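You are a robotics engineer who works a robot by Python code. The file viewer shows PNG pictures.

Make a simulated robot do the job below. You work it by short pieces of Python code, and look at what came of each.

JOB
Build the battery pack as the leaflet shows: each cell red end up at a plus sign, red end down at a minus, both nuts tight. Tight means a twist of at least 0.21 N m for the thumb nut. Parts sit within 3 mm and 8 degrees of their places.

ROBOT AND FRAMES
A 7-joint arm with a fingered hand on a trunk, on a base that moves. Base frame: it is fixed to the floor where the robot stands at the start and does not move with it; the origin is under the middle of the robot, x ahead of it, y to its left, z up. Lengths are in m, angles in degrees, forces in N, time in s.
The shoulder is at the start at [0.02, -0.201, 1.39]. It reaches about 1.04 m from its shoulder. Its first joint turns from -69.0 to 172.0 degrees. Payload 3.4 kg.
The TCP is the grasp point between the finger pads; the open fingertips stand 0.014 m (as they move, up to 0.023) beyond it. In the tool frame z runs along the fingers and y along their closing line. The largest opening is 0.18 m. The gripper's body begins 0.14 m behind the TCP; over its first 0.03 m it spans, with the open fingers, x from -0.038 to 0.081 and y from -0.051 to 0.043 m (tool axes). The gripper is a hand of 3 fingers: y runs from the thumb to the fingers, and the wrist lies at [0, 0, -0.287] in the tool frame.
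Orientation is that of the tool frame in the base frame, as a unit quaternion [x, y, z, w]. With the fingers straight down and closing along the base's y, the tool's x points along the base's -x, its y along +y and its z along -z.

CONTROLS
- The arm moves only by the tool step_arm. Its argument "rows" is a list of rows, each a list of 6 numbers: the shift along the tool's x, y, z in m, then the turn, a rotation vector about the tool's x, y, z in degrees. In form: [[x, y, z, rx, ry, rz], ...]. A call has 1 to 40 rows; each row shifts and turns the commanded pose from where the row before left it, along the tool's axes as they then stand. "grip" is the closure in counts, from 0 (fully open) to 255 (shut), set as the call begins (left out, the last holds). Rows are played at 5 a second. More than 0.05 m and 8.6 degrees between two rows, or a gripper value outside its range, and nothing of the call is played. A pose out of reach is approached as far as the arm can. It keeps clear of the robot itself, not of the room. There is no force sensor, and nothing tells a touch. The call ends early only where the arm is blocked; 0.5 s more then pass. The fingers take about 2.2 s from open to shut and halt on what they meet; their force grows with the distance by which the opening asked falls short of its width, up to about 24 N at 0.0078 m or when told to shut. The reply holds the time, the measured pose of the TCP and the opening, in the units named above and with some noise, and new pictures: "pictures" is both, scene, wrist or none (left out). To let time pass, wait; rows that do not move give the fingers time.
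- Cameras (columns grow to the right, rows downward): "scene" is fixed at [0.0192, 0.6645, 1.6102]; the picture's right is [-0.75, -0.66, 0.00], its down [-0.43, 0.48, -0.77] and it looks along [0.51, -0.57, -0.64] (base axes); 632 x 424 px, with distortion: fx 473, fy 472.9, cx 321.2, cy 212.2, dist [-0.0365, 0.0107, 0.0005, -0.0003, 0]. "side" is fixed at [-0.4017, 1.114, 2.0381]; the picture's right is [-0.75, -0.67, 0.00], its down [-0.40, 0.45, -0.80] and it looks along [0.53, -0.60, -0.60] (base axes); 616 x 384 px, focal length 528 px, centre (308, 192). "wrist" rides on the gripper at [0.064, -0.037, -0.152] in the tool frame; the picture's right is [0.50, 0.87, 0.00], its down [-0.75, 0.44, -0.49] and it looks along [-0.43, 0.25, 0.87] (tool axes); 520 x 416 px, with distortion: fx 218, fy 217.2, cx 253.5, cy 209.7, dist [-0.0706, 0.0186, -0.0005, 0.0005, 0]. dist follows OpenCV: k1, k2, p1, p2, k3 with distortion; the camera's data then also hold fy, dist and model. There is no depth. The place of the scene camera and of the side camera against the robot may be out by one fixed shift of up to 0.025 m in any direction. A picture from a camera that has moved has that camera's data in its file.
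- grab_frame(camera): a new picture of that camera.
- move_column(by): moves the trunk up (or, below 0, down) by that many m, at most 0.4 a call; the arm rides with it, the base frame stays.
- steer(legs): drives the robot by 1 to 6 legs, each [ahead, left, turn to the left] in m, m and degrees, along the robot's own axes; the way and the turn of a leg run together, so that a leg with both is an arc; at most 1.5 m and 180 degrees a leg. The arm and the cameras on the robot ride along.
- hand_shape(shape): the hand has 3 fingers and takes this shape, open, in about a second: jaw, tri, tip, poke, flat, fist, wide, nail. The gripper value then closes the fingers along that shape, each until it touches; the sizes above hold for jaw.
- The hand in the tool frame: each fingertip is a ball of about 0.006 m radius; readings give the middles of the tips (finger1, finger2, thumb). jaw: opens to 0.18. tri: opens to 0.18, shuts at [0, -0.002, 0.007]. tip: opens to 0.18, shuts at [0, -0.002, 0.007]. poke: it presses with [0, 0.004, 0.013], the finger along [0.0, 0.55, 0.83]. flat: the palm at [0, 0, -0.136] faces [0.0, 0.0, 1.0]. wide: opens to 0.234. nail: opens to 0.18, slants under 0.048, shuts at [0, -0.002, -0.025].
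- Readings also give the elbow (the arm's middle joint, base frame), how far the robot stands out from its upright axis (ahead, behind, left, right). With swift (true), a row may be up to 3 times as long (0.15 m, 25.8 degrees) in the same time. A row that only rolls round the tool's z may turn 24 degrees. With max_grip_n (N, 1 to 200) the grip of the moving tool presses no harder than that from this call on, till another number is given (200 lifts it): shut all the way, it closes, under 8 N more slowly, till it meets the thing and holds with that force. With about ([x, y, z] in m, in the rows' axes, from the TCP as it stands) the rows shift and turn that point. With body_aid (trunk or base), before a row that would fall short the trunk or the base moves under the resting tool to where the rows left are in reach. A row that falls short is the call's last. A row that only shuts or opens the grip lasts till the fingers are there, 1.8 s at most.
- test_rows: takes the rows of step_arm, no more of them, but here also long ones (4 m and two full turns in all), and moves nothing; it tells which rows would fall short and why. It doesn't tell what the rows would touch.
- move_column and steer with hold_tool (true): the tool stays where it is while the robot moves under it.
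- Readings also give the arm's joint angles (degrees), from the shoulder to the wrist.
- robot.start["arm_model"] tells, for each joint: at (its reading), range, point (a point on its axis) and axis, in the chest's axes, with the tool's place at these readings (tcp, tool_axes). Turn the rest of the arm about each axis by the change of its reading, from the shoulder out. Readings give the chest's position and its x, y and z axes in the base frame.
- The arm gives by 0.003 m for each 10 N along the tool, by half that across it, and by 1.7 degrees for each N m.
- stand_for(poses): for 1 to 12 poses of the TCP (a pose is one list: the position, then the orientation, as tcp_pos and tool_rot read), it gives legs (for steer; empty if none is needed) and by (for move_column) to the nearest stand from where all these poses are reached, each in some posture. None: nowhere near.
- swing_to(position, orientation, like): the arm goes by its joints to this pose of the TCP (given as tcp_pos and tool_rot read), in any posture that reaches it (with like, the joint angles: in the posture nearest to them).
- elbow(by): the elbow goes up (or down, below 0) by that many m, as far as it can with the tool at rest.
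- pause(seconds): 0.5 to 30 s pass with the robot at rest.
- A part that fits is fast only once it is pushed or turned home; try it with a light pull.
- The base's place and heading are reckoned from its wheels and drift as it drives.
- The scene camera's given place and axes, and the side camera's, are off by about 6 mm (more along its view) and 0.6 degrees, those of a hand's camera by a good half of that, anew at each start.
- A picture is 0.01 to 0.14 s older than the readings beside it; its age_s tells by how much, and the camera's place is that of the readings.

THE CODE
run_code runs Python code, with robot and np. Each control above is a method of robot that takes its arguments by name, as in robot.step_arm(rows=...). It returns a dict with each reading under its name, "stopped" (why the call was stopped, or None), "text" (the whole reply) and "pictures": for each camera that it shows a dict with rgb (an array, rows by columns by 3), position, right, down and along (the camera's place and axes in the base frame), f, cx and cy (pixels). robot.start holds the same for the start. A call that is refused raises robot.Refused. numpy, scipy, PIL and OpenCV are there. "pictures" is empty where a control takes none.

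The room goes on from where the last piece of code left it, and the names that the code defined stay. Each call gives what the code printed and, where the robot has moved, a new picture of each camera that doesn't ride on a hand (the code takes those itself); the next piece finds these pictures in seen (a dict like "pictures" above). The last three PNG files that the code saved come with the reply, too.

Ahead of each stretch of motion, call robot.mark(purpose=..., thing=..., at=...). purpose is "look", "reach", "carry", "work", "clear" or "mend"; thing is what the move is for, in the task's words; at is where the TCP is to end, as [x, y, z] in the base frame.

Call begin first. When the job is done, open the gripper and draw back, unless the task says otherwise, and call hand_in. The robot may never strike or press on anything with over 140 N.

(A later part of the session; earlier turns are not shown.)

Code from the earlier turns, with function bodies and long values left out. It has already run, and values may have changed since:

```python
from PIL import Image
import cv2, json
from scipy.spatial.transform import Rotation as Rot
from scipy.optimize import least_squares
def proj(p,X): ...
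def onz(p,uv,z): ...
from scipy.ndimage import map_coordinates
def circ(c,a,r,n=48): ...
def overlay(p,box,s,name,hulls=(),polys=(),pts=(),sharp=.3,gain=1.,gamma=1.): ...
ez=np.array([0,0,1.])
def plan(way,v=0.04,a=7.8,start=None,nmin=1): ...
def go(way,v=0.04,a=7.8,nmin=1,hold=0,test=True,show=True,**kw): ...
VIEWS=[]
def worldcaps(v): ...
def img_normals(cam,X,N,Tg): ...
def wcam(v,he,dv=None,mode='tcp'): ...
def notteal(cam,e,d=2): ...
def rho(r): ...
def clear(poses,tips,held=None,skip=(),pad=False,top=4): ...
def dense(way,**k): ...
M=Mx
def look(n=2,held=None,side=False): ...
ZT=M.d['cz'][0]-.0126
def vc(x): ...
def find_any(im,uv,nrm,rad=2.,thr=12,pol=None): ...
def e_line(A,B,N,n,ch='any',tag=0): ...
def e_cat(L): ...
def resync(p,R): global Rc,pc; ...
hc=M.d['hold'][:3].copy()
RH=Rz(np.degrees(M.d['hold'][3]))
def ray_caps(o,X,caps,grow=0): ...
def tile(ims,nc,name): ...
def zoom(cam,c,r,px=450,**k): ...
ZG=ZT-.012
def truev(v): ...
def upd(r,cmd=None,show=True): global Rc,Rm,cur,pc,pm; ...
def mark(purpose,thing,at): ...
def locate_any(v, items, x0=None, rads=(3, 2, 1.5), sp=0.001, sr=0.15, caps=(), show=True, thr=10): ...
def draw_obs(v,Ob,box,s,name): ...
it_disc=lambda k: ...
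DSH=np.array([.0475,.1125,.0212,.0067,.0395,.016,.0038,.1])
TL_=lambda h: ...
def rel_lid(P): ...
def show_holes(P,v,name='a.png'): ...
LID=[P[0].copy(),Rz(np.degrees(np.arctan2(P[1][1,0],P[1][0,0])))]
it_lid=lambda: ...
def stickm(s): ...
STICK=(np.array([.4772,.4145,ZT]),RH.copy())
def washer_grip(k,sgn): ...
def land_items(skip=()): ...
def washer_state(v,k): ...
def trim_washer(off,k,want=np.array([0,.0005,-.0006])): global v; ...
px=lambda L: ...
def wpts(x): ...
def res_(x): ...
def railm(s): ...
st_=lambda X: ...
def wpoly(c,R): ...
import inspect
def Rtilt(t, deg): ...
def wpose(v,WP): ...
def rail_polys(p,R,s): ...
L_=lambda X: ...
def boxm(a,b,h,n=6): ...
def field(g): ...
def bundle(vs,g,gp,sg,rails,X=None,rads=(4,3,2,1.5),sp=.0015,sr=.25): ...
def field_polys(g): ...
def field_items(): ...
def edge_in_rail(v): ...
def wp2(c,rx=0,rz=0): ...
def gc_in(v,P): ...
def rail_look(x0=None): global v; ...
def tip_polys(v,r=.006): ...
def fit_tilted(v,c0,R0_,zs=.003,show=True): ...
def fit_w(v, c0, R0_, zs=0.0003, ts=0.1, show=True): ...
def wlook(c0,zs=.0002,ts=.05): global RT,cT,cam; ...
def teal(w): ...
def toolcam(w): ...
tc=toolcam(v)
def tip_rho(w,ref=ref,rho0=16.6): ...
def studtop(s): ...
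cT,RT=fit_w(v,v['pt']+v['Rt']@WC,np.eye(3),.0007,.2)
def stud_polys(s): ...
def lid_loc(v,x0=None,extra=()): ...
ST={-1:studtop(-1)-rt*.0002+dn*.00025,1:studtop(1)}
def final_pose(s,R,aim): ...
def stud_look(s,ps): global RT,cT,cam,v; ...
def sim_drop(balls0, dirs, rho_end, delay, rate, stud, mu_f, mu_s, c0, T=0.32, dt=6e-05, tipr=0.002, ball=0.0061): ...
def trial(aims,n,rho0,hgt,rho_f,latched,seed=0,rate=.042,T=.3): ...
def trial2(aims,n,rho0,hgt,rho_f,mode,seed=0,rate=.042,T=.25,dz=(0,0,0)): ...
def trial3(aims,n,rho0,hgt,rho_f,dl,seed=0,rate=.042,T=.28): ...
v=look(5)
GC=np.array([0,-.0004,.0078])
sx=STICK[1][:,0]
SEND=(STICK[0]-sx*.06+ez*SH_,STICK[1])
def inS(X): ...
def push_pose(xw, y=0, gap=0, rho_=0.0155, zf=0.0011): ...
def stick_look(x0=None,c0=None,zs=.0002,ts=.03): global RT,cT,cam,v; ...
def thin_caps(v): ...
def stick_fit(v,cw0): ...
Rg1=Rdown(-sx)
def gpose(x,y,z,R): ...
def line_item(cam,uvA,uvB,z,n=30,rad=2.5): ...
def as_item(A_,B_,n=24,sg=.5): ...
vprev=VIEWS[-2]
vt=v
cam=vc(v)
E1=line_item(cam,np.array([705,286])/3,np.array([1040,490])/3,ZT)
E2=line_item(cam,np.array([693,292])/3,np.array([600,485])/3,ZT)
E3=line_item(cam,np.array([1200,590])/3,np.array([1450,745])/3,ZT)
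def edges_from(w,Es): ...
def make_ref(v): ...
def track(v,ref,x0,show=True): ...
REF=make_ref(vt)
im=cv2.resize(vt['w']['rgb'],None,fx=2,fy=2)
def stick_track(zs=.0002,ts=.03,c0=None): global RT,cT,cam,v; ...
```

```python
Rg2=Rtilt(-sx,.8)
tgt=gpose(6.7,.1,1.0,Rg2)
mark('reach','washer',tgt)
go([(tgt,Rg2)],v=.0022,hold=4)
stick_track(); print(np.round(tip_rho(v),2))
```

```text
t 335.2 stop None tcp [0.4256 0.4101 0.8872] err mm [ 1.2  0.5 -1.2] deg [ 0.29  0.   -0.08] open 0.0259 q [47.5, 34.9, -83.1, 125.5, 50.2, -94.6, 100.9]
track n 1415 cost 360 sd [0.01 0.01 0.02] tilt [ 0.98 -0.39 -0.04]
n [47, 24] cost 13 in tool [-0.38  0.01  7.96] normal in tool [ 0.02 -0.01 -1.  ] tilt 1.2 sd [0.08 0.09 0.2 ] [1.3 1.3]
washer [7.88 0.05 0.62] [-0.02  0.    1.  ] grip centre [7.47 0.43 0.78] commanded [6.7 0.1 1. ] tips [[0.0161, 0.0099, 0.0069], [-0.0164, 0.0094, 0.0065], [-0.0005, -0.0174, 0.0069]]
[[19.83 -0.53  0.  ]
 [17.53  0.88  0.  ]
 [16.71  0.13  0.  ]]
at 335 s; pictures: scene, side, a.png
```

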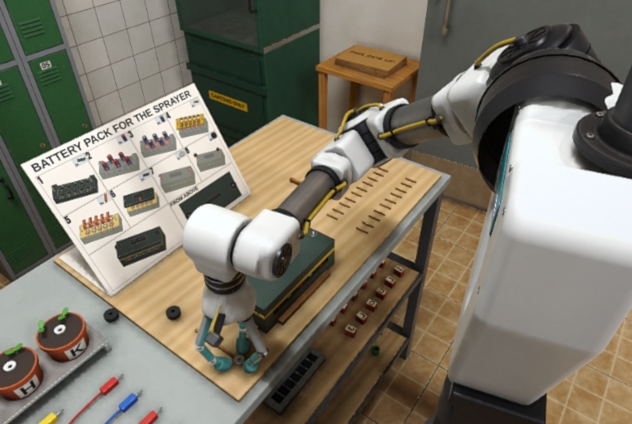

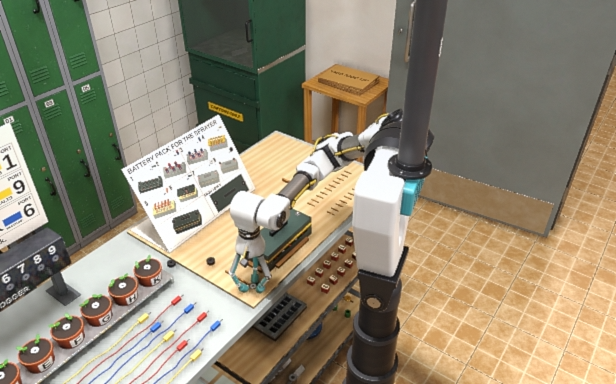

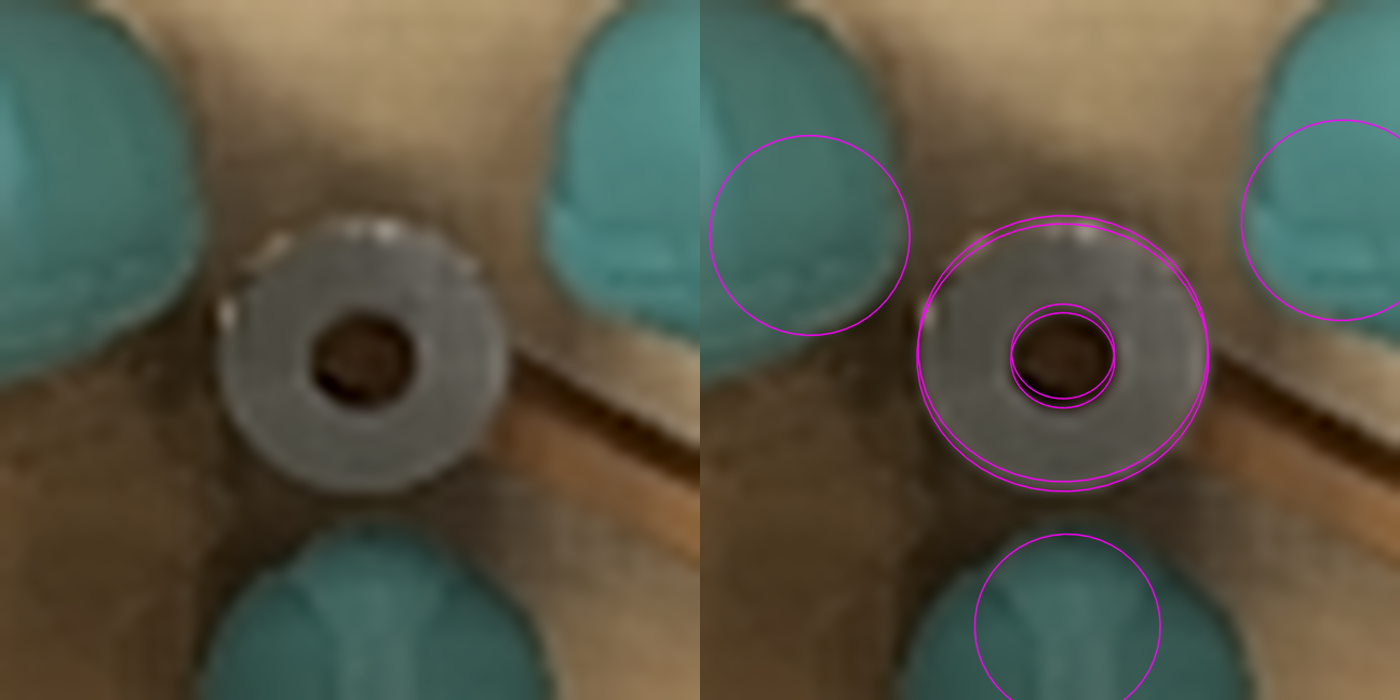

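```python
go([(pc+SEND[1]@[0,-.0005,.0004],Rc)],v=.002,hold=3)
stick_track()
```

```text
t 336.1 stop None tcp [0.4262 0.4076 0.8894] err mm [ 1.7 -1.5  0.6] deg [ 0.29  0.   -0.08] open 0.0259 q [47.6, 35.1, -83.0, 125.7, 50.4, -94.7, 100.9]
track n 1410 cost 395 sd [0.01 0.01 0.03] tilt [ 0.96 -0.39 -0.04]
n [47, 24] cost 13 in tool [ 0.86 -0.24  9.09] normal in tool [ 0.02  0.02 -1.  ] tilt 0.8 sd [0.08 0.09 0.2 ] [1.3 1.3]
washer [8.02 0.01 0.57] [0.01 0.   1.  ] grip centre [ 7.84 -0.87  1.84] commanded [ 6.7 -0.4  1.4] tips [[0.0161, 0.0099, 0.0069], [-0.0164, 0.0094, 0.0065], [-0.0005, -0.0174, 0.0069]]
at 336 s; pictures: scene, side, a.png
```

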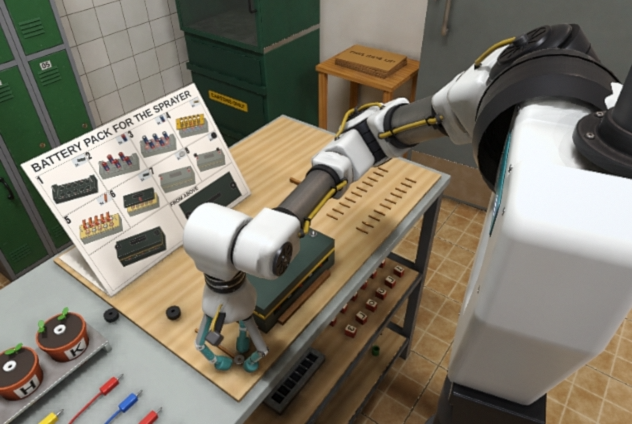

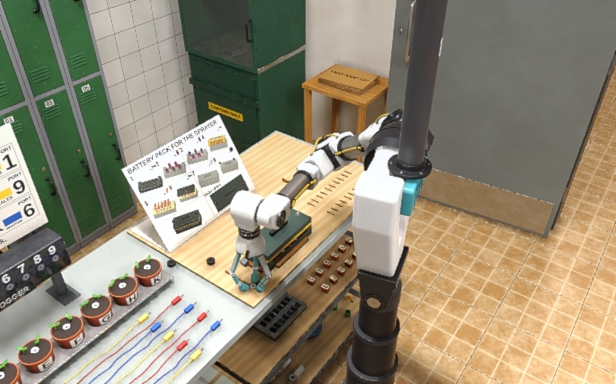

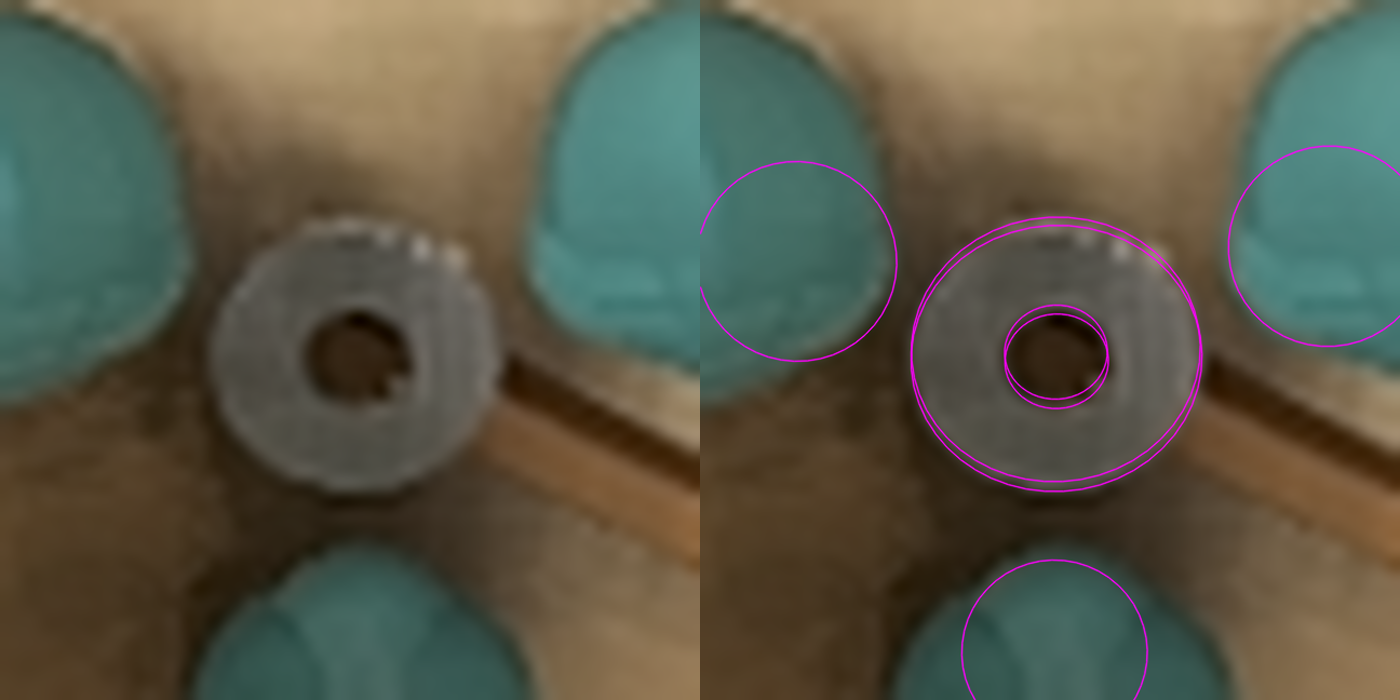

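```python
go([(pc+SEND[1]@[-.0002,.0003,-.0003],Rc)],v=.002,hold=3)
stick_track()
```

```text
t 337.0 stop None tcp [0.4253 0.4095 0.8895] err mm [1.  0.1 1. ] deg [ 0.29  0.   -0.08] open 0.0259 q [47.6, 35.0, -83.0, 125.6, 50.4, -94.7, 100.9]
track n 1418 cost 354 sd [0.01 0.01 0.02] tilt [ 0.96 -0.4  -0.05]
n [46, 24] cost 12 in tool [ 0.09 -0.33  9.16] normal in tool [ 0.02  0.02 -1.  ] tilt 0.5 sd [0.08 0.09 0.2 ] [1.3 1.3]
washer [7.96 0.07 0.55] [0.01 0.   1.  ] grip centre [ 7.88 -0.04  1.9 ] commanded [ 6.5 -0.1  1.1] tips [[0.0161, 0.0099, 0.0069], [-0.0164, 0.0094, 0.0065], [-0.0005, -0.0174, 0.0069]]
at 337 s; pictures: scene, side, a.png
```

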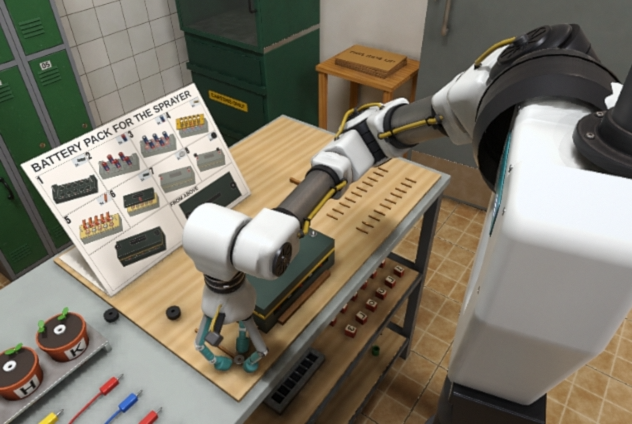

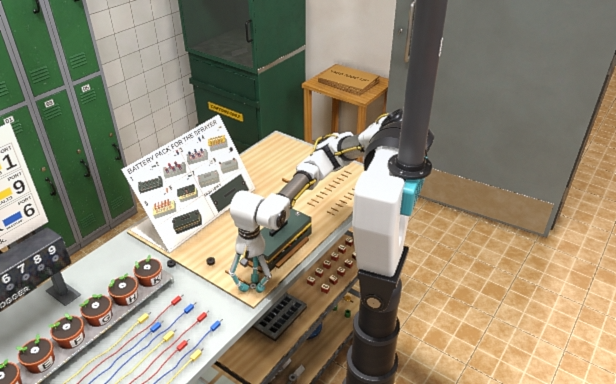

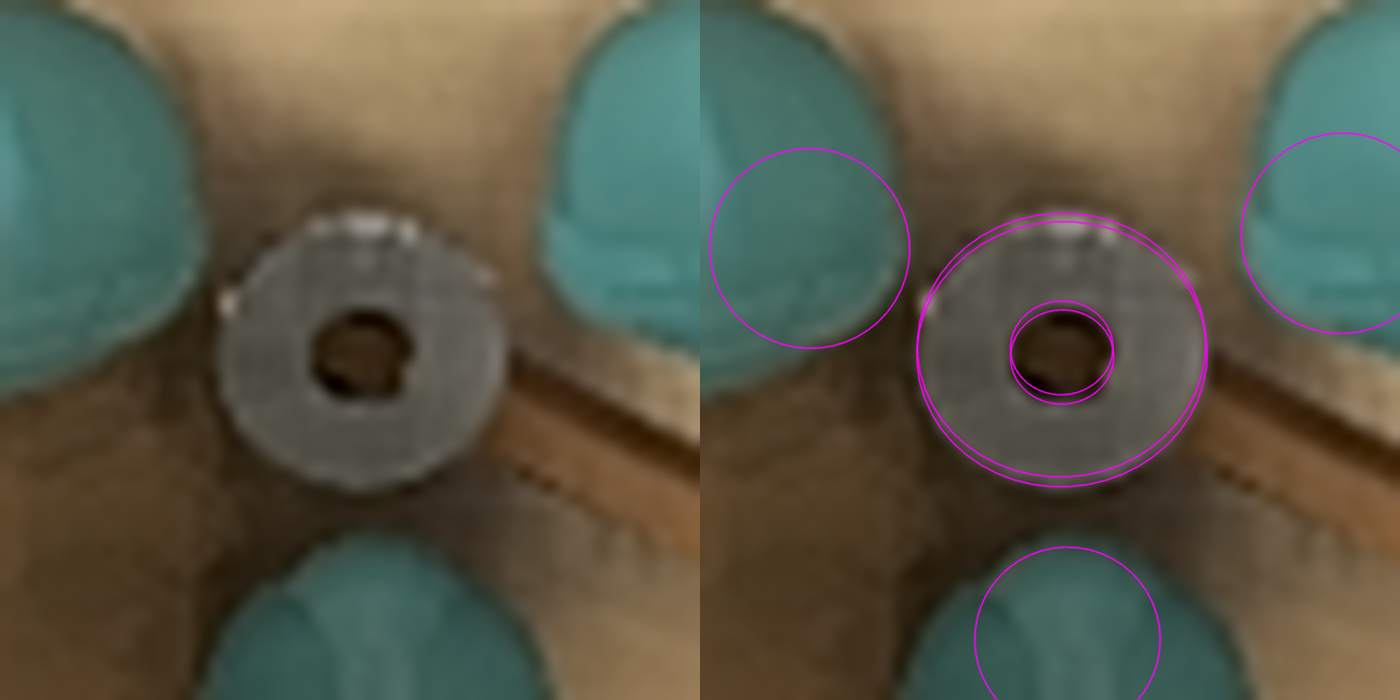

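```python
go([(pc+SEND[1]@[-.0001,0,-.0004],Rc)],v=.002,hold=3)
stick_track()
```

```text
t 337.9 stop None tcp [0.4251 0.4093 0.8876] err mm [ 0.9 -0.1 -0.5] deg [ 0.29  0.   -0.08] open 0.0259 q [47.5, 35.0, -83.1, 125.5, 50.2, -94.6, 100.9]
track n 1410 cost 409 sd [0.01 0.01 0.02] tilt [ 0.96 -0.38 -0.04]
n [47, 24] cost 11 in tool [ 0.35 -0.14  8.22] normal in tool [ 0.   -0.01 -1.  ] tilt 1.1 sd [0.07 0.09 0.2 ] [1.3 1.3]
washer [ 7.9  -0.04  0.52] [-0.02 -0.01  1.  ] grip centre [ 7.64 -0.4   0.93] commanded [ 6.4 -0.1  0.7] tips [[0.0161, 0.0099, 0.0069], [-0.0164, 0.0094, 0.0065], [-0.0005, -0.0174, 0.0069]]
at 338 s; pictures: scene, side, a.png
```

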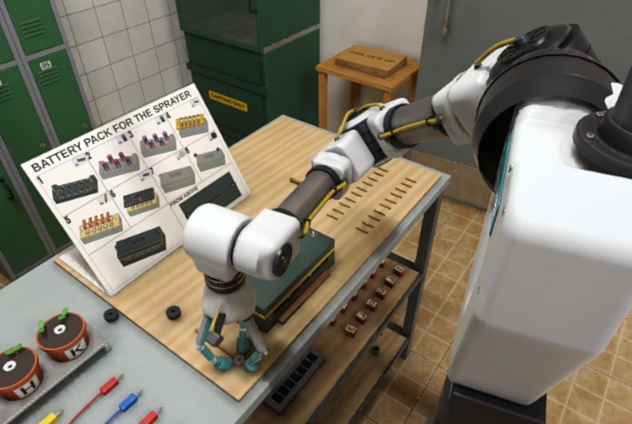

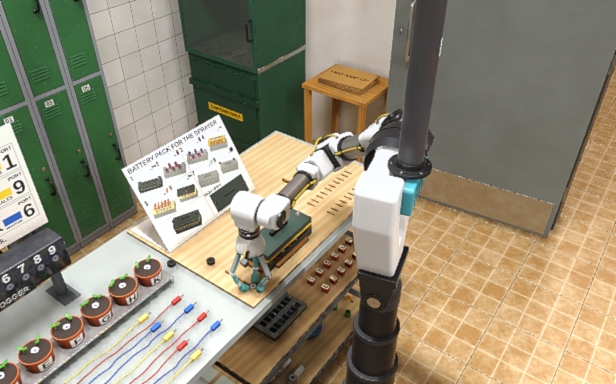

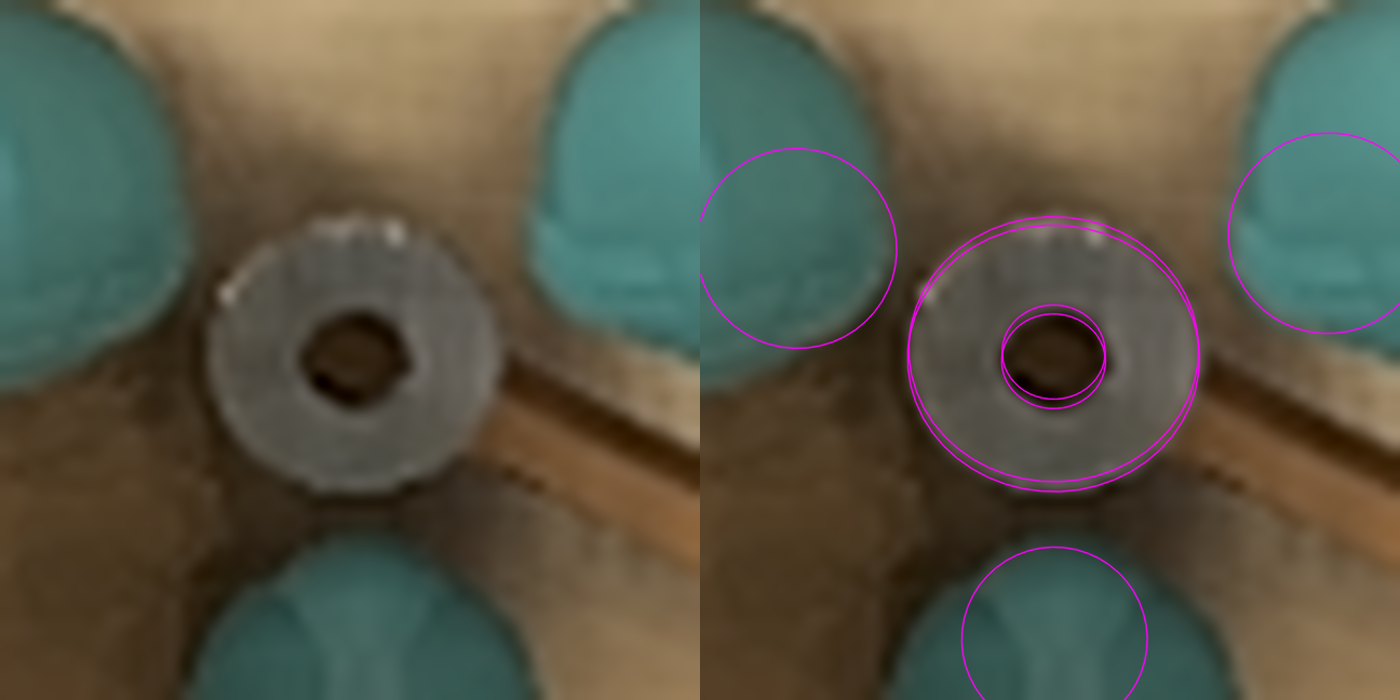

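```python
r=upd(robot.step_arm(rows=[[0]*6],grip=234,max_grip_n=1),(pc,Rc))
stick_track(zs=.0005,ts=.15); print(np.round(tip_rho(v),2))
```

```text
t 338.7 stop None tcp [0.4251 0.4092 0.8876] err mm [ 0.9 -0.2 -0.5] deg [ 0.29  0.   -0.08] open 0.0165 q [47.5, 35.0, -83.1, 125.5, 50.2, -94.6, 100.9]
track n 1415 cost 409 sd [0.01 0.01 0.03] tilt [ 0.96 -0.39 -0.05]
n [36, 24] cost 11 in tool [-0.09  0.81  8.4 ] normal in tool [ 0.04  0.04 -1.  ] tilt 2.4 sd [0.15 0.19 0.49] [2.5 2.1]
washer [ 8.83 -0.56  0.31] [0.03 0.03 1.  ] grip centre [ 7.62 -0.48  0.91] commanded [ 6.4 -0.1  0.7] tips [[0.0128, 0.0078, 0.0067], [-0.0118, 0.007, 0.0069], [-0.0002, -0.0134, 0.0078]]
[[15.42 -0.41  0.  ]
 [13.18  0.19  0.01]
 [12.59 -0.06  0.  ]]
at 339 s; pictures: scene, side, a.png
```

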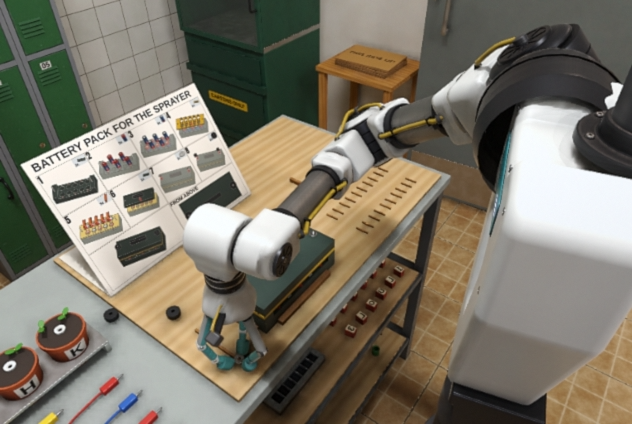

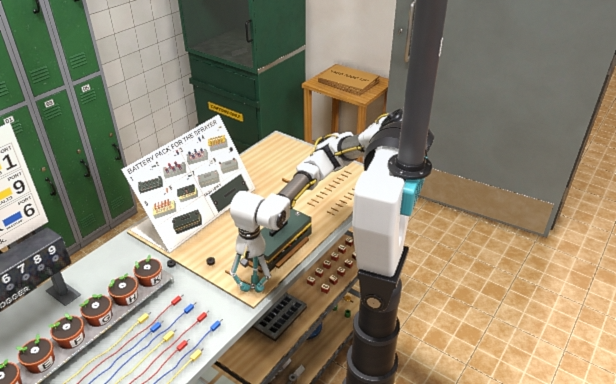

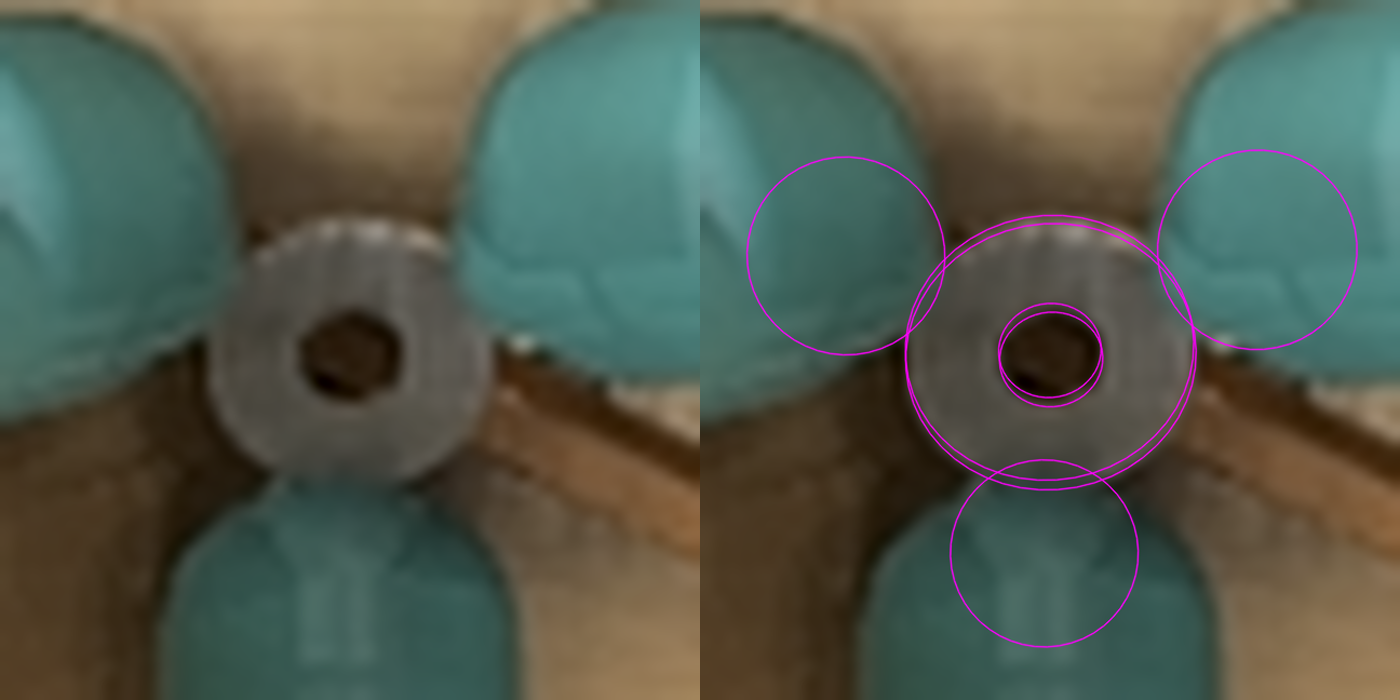

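```python
WC=v['Rt'].T@(cT+ez*.0003-v['pt']); print(WC)
ps1=np.r_[studtop(1)[:2],LID[0][2]+.0146]-Rg1@(WC*[1,1,0])
mark('carry','washer',ps1)
go([(pc+SEND[1]@[-.0008,0,.001],Rc),(pc+SEND[1]@[-.001,0,.0042],Rc)],v=.002)
w_prev=v
stick_track(zs=.0005,ts=.15,c0=v['pt']+SEND[1]@[-.001,0,.0042]+v['Rt']@WC); print(np.round(tip_rho(v),2))
tile([zoom(vc(w),w['pt']+w['Rt']@WC,.018,700,gamma=.7) for w in (w_prev,v)],2,'b.png')
```

```text
[-0.0001  0.0008  0.0081]
t 339.7 stop None tcp [0.424  0.4093 0.8933] err mm [ 0.8 -0.   1. ] deg [ 0.29  0.   -0.08] open 0.0161 q [47.6, 35.0, -82.8, 126.1, 50.5, -95.2, 101.2]
track n 1406 cost 429 sd [0.01 0.02 0.03] tilt [ 0.94 -0.43 -0.05]
n [36, 24] cost 17 in tool [0.24 0.56 7.75] normal in tool [ 0.03 -0.01 -1.  ] tilt 1.2 sd [0.15 0.19 0.49] [2.6 2.4]
washer [ 7.06 -0.03  4.66] [-0.02  0.01  1.  ] grip centre [ 6.1  -0.27  4.6 ] commanded [ 5.4 -0.1  4.9] tips [[0.0124, 0.0068, 0.0068], [-0.0118, 0.007, 0.0069], [-0.0002, -0.0134, 0.0078]]
[[14.91 -0.4   0.  ]
 [13.02  0.22  0.01]
 [12.29 -0.1   0.  ]]
at 340 s; pictures: scene, side, a.png, b.png
```

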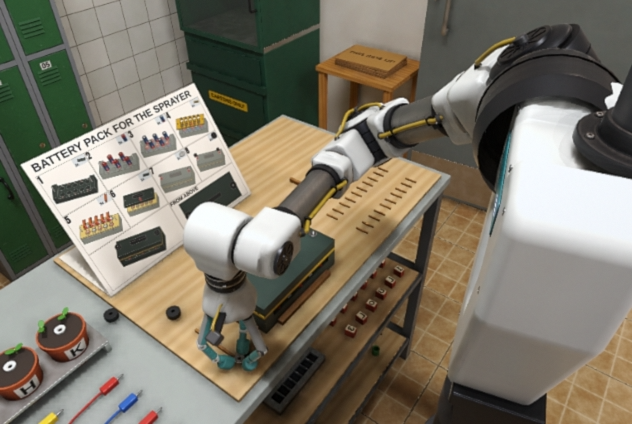

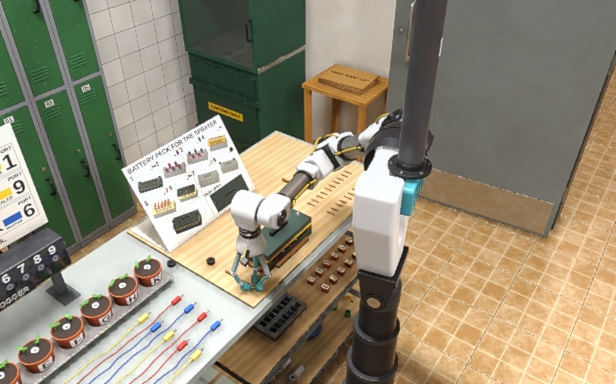

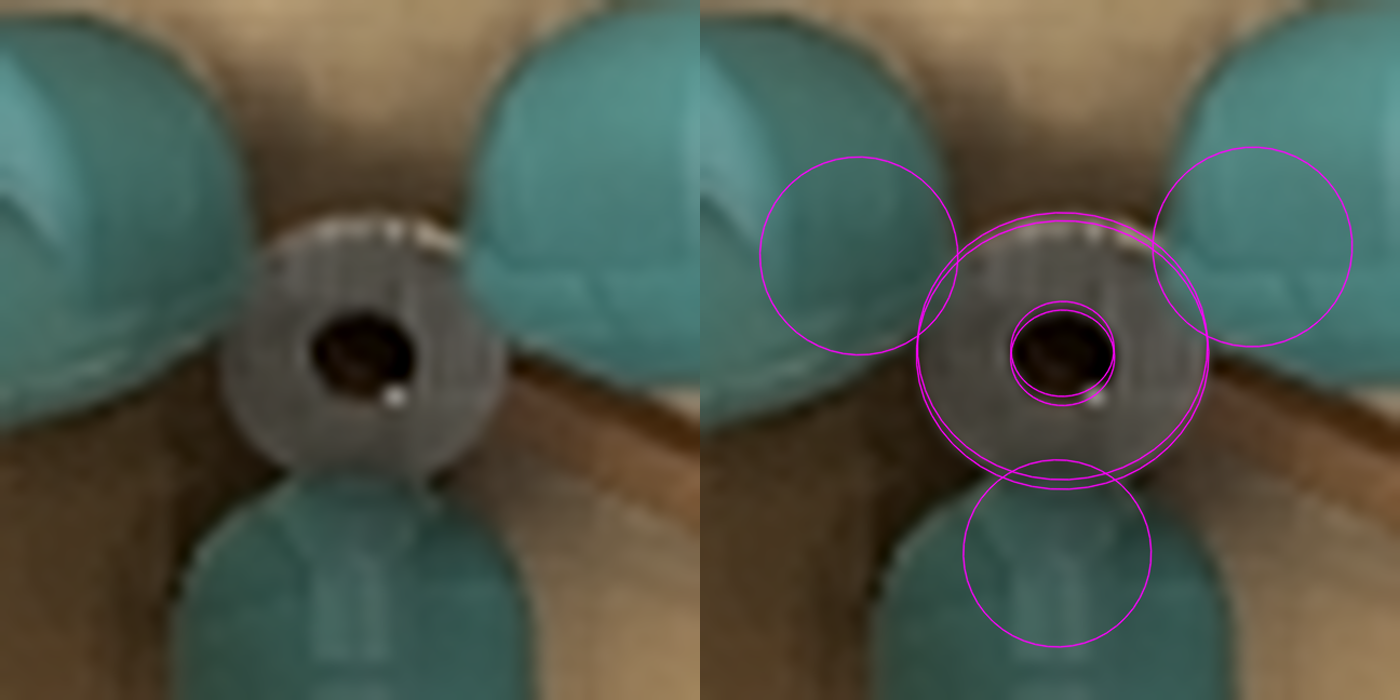

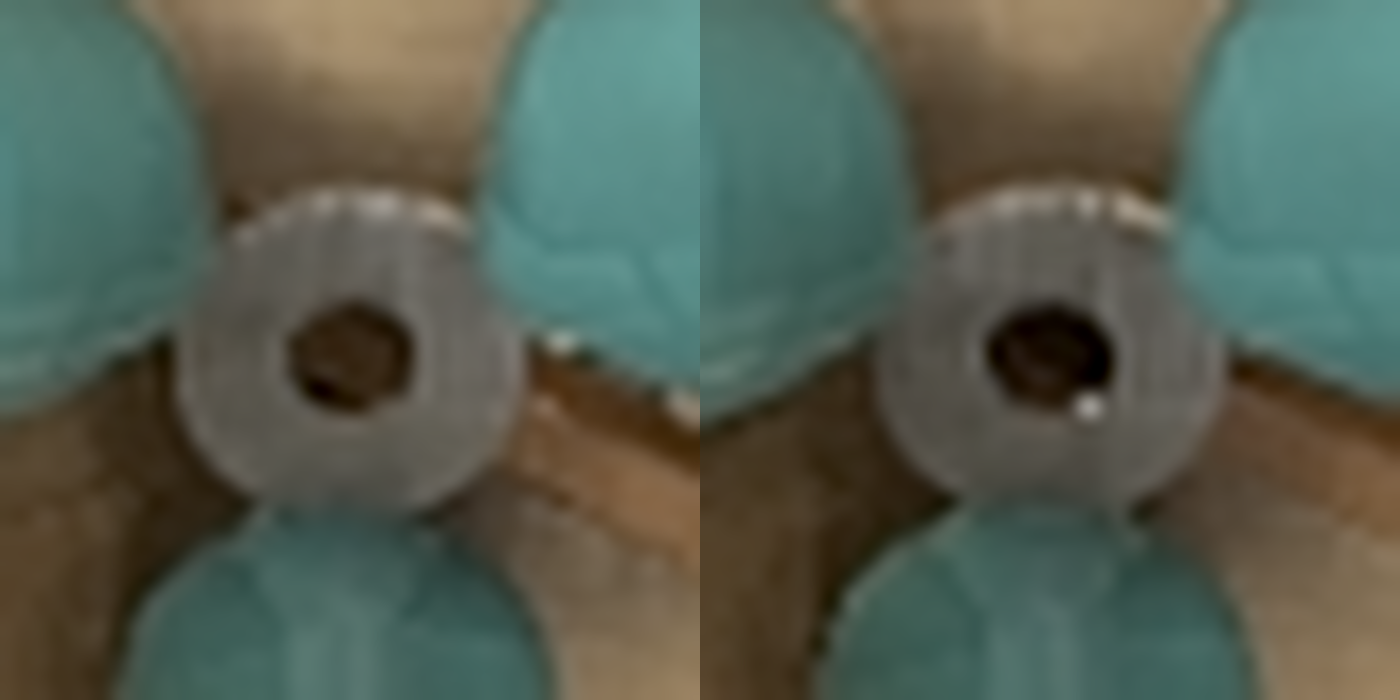

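```python
r=upd(robot.pause(seconds=1.0),(pc,Rc))
w_prev=v
stick_track(zs=.0005,ts=.15,c0=v['pt']+v['Rt']@WC); print(np.round(tip_rho(v),2))
tile([zoom(vc(w),w['pt']+w['Rt']@WC,.018,700,gamma=.7) for w in (w_prev,v)],2,'b.png')
```

```text
t 340.7 stop None tcp [0.424  0.4096 0.8937] err mm [0.8 0.3 1.4] deg [ 0.29  0.   -0.08] open 0.016 q [47.7, 35.0, -82.8, 126.1, 50.6, -95.2, 101.2]
track n 1409 cost 421 sd [0.01 0.02 0.03] tilt [ 0.96 -0.4  -0.04]
n [37, 24] cost 16 in tool [-0.    0.78  8.91] normal in tool [ 0.1  -0.01 -1.  ] tilt 4.7 sd [0.15 0.19 0.49] [3.1 2.6]
washer [7.42 0.09 4.19] [-0.02  0.08  1.  ] grip centre [6.23 0.07 5.29] commanded [ 5.4 -0.1  4.9] tips [[0.0124, 0.0068, 0.0068], [-0.0118, 0.007, 0.0069], [-0.0002, -0.0134, 0.0078]]
[[15.14 -0.1   0.  ]
 [12.87  0.35  0.01]
 [12.32 -0.12  0.  ]]
at 341 s; pictures: scene, side, a.png, b.png
```

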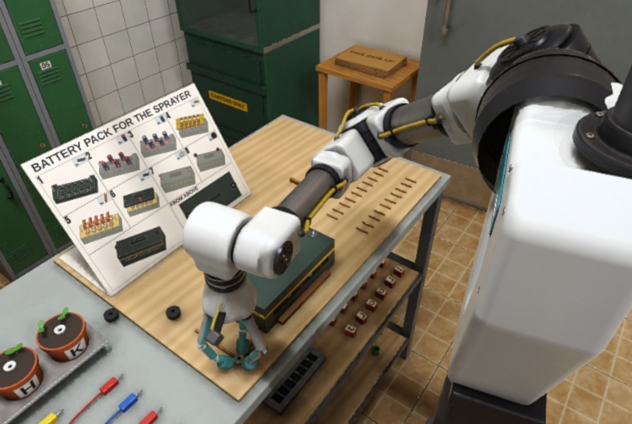

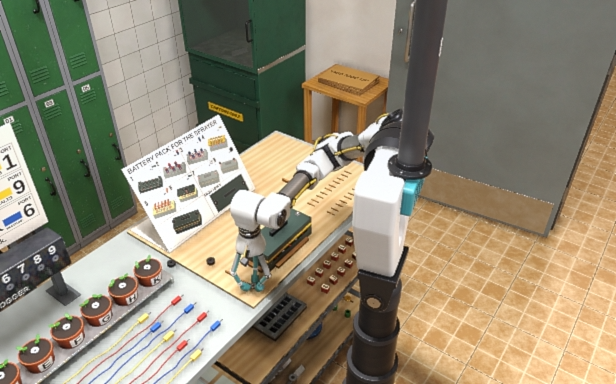

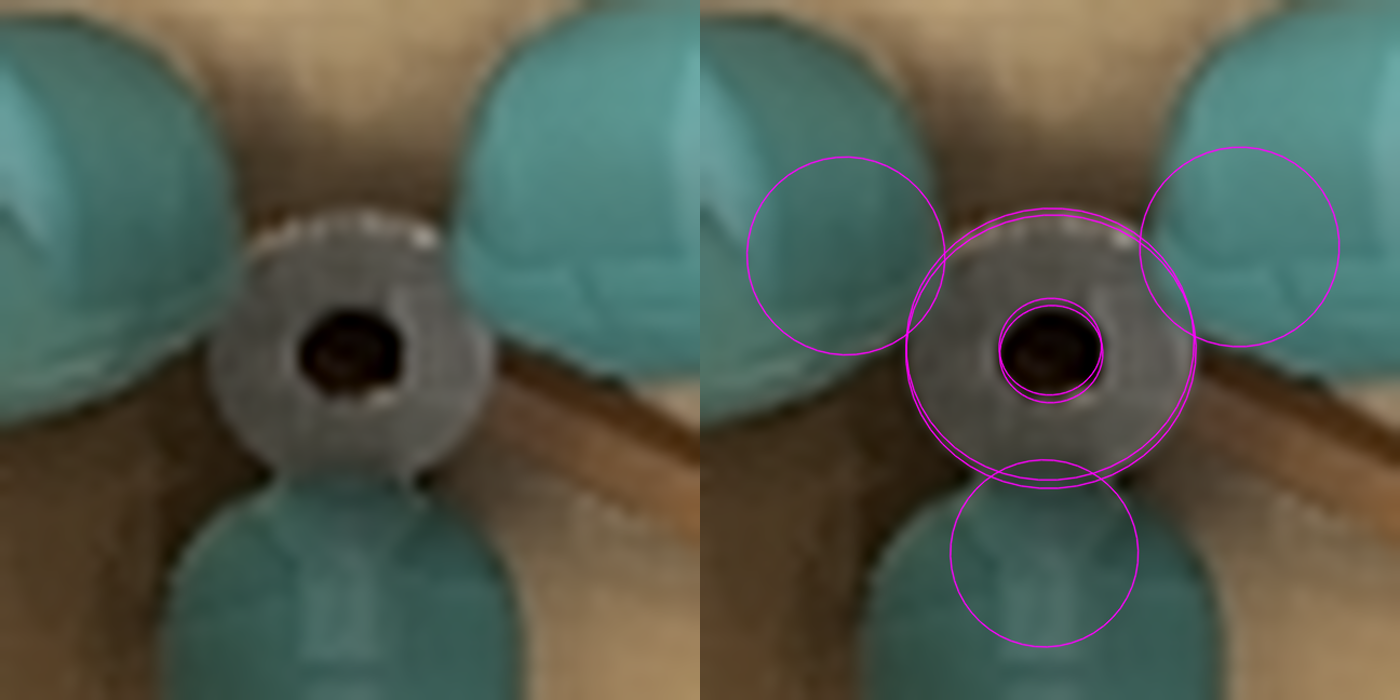

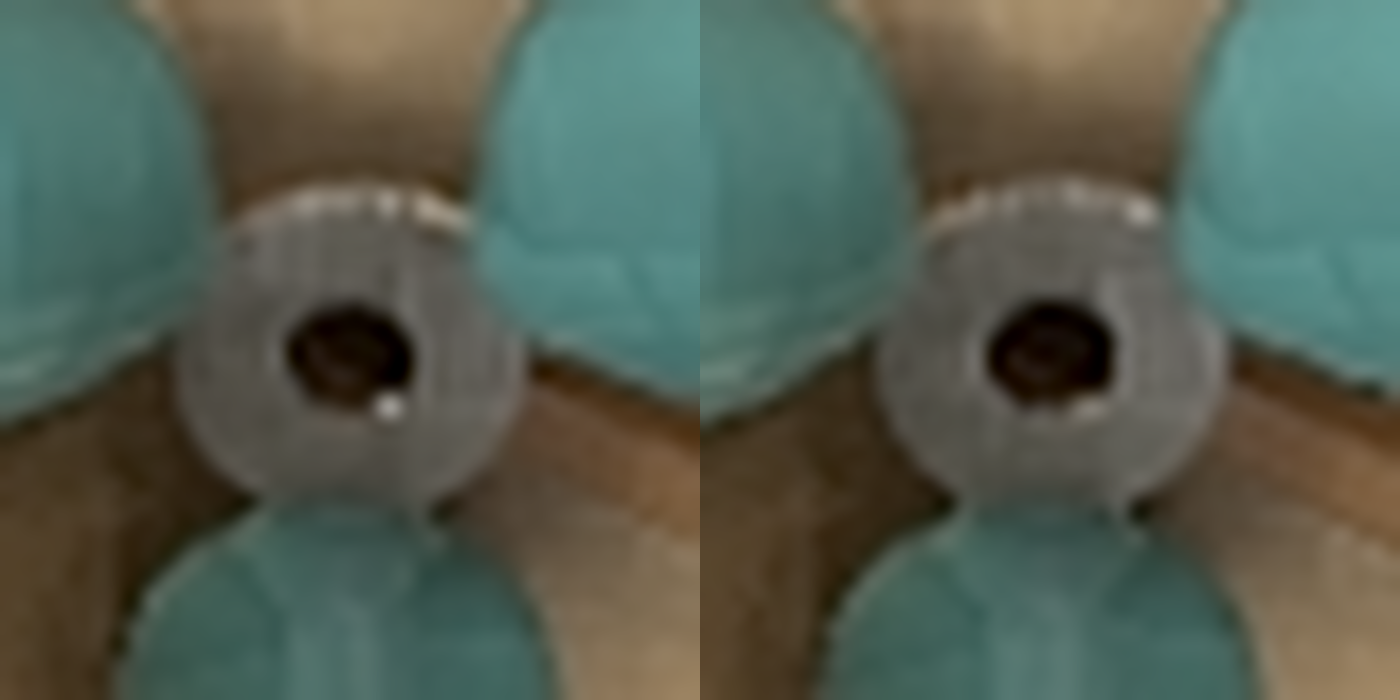

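```python
def outline(w):
    im=w['w']['rgbf']; c0=proj(tc,WC); th=np.radians(np.arange(0,360,15)); U=np.c_[np.cos(th),np.sin(th),0*th]; out=[]
    for r_ in (.009,.0032):
        X=WC+U*r_; uv,nr=img_normals(tc,X,U,np.cross([0,0,1.],U)); e,g,gm=find_any(im,uv,nr,1.5,5); out.append(np.where(g,((e-uv)*nr).sum(1),np.nan))
    return np.array(out)/ (218/175)
ws=VIEWS[-3:]; O_=np.array([outline(w) for w in ws]); np.set_printoptions(linewidth=220)
print('angle',np.arange(0,360,15))
for k in (0,1): print(np.round(O_[:,k],2))
th=np.radians(np.arange(0,360,15))
for i in range(3):
    d=O_[i,1]; m=~np.isnan(d); print('hole',np.round(np.linalg.lstsq(np.c_[np.ones(24),np.cos(th),np.sin(th),np.cos(2*th),np.sin(2*th)][m],d[m],rcond=None)[0],2))
    print('  face grey',np.round(np.mean([map_coordinates(ws[i]['w']['rgbf'][...,1],proj(tc,WC+np.array([[np.cos(t),np.sin(t),0]])*.006).T[::-1],order=1) for t in th]),1))
```

```text
angle [  0  15  30  45  60  75  90 105 120 135 150 165 180 195 210 225 240 255 270 285 300 315 330 345]
[[ 0.48 -0.01 -0.61 -0.   -0.2   0.02  0.07  0.14  0.1  -0.02   nan -0.21 -0.17  0.28  0.29  0.15 -0.14   nan -0.11  0.35  0.01  0.38  0.27  0.37]
 [ 0.65 -0.27 -0.82 -0.14 -0.15  0.06 -0.05  0.11  0.01   nan -0.4   0.16 -0.01  0.2   0.17  0.11 -0.16   nan   nan   nan  0.51  0.46  0.39  0.46]
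 [ 0.81 -0.07 -0.68 -0.38 -0.1  -0.02 -0.08  0.02 -0.07 -0.1    nan  0.82   nan  0.08 -0.1  -0.23 -0.16   nan -0.7  -0.3   0.73  0.49  0.81  0.67]]
[[ 0.1   0.1   0.25  0.11  0.    0.08  0.27 -0.05 -0.21 -0.09 -0.1  -0.05 -0.01 -0.03 -0.05  0.11  0.01  0.11 -0.13 -0.07 -0.12 -0.03  0.06  0.1 ]
 [-0.13  0.02 -0.07  0.05 -0.    0.08  0.24 -0.41 -0.54 -0.51 -0.18 -0.17 -0.15 -0.05 -0.22  0.02  0.05  0.16  0.15  0.06  0.04 -0.02 -0.02 -0.04]
 [ 0.32  0.21  0.33  0.14 -0.01  0.09  0.18 -0.24 -0.53 -0.54 -0.41 -0.3  -0.19 -0.13 -0.17  0.11  0.05  0.1  -0.01  0.03  0.13  0.13  0.08  0.15]]
hole [0.01 0.07 0.03 0.02 0.08]
  face grey 59.5
hole [-0.07  0.1  -0.11 -0.07  0.11]
  face grey 54.3
hole [-0.02  0.25 -0.1   0.    0.15]
  face grey 57.9
at 341 s; pictures: none, as the robot has not moved
```

```python
old=[w for w in VIEWS if 282<w['t']<292 and 'dv' in w]
EB=[(SEND[0]+SEND[1]@np.array(a)*1e-3,SEND[0]+SEND[1]@np.array(b)*1e-3) for a,b in (((-36,54.4,-7.2),(30,54.4,-7.2)),((-39.2,50,-7.2),(-39.2,-60,-7.2)))]
for w in old[::3]:
    try: print(w['t'],[inS(q).tolist()[:2] for E_ in edges_from(w,EB) for q in E_])
    except Exception as e: print(w['t'],e)
new=[w for w in VIEWS if 326<w['t']<333 and 'dv' in w]
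for w in new:
    c=vc(w); print(w['t'],np.round(proj(c,studtop(1)),1))
tile([zoom(vc(w),studtop(1)-ez*.004,.01,350,gamma=.8,polys=stud_polys(1)+[circ(LID[0]+LID[1]@[0,DSH[7],0],ez,DSH[6])]) for w in new[:4]+old[::3][:4]],4,'a.png')
```

```text
282.3 [[-36.0, 53.39], [30.0, 53.52], [-39.33, 50.0], [-38.97, -60.0]]
285.7 [[-36.0, 53.35], [30.0, 53.61], [-39.42, 50.0], [-38.99, -60.0]]
287.4 [[-36.0, 53.28], [30.0, 53.49], [-39.35, 50.0], [-38.89, -60.0]]
290.1 [[-36.0, 53.39], [30.0, 53.56], [-39.42, 50.0], [-39.08, -60.0]]
326.6 [200.2 312.1]
327.6 [193.3 328.7]
329.2 [210.6 342.5]
330.9 [225.9 353.3]
332.8 [251.2 351.2]
at 341 s; pictures: a.png
```

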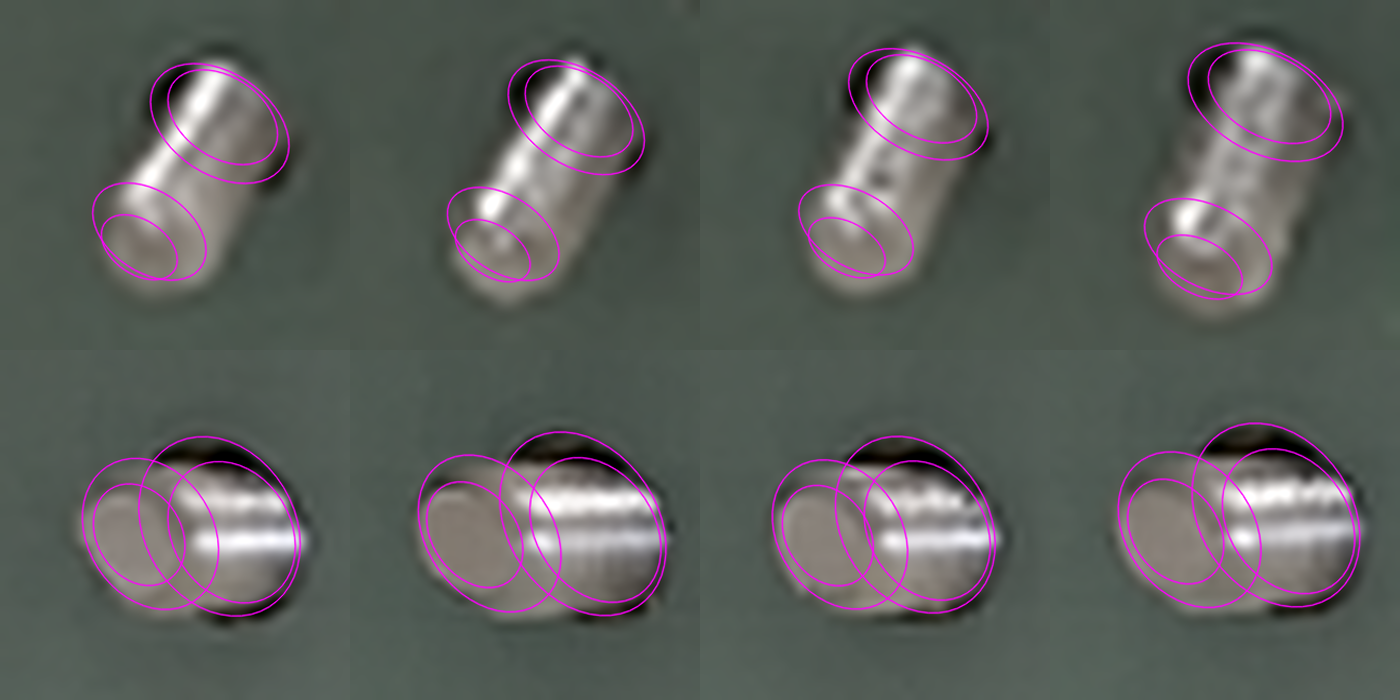

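```python
WC=np.array([.0002,.0007,.0082])
ST[1]=studtop(1)+RH@[.0003,-.0003,0]
ps1=np.r_[ST[1][:2],LID[0][2]+.0148]-Rg1@(WC*[1,1,0])
resync(v['pt'],v['Rt'])
way=[(pc+ez*.045+(ps1-pc)*[.05,.05,0],Rg1),(ps1+ez*.018-(ps1-pc)*[.5,.5,0],Rg1),(ps1+ez*.016-(ps1-pc)*[.07,.07,0],Rg1),(ps1+ez*.0075,Rg1,.012)]
print(clear(dense(way,v=.028),v['tips'],skip=('washer1',)), len(plan(way,v=.028)[0]))
mark('carry','washer',ps1)
go(way,v=.028)
stud_look(1,ps1)
draw_obs(v,locate_any.Ob,(0,0,520,416),2,'b.png')
```

```text
[('stud1', np.float64(6.5), 20), ('stick', np.float64(6.6), 0), ('lid', np.float64(8.3), 20), ('board', np.float64(12.0), 0)] 7
t 342.7 stop None tcp [0.4799 0.3285 0.9687] err mm [ 0.3 -0.5  2.6] deg [-0.72 -0.28 -0.08] open 0.0163 q [52.7, 47.5, -73.5, 132.3, 63.2, -98.3, 93.6]
loc n [127] cost 32 dv [-0.8  1.4 -0.2] [0.03 0.09 0.24] sd [0.13 0.15 0.32] true-cmd [-0.6  1.   2.4]
n [34, 24] cost 7 in tool [0.38 0.58 8.26] normal in tool [ 0.01  0.   -1.  ] tilt 1.4 sd [0.12 0.17 0.39] [2.2 2.3]
hand over final [-0.49  1.01  9.85] washer vs stud tip [-0.59  1.08  7.64] tips [[0.0124, 0.0068, 0.0068], [-0.0118, 0.007, 0.0069], [-0.0002, -0.0134, 0.0078]]
at 343 s; pictures: scene, side, a.png, b.png
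```

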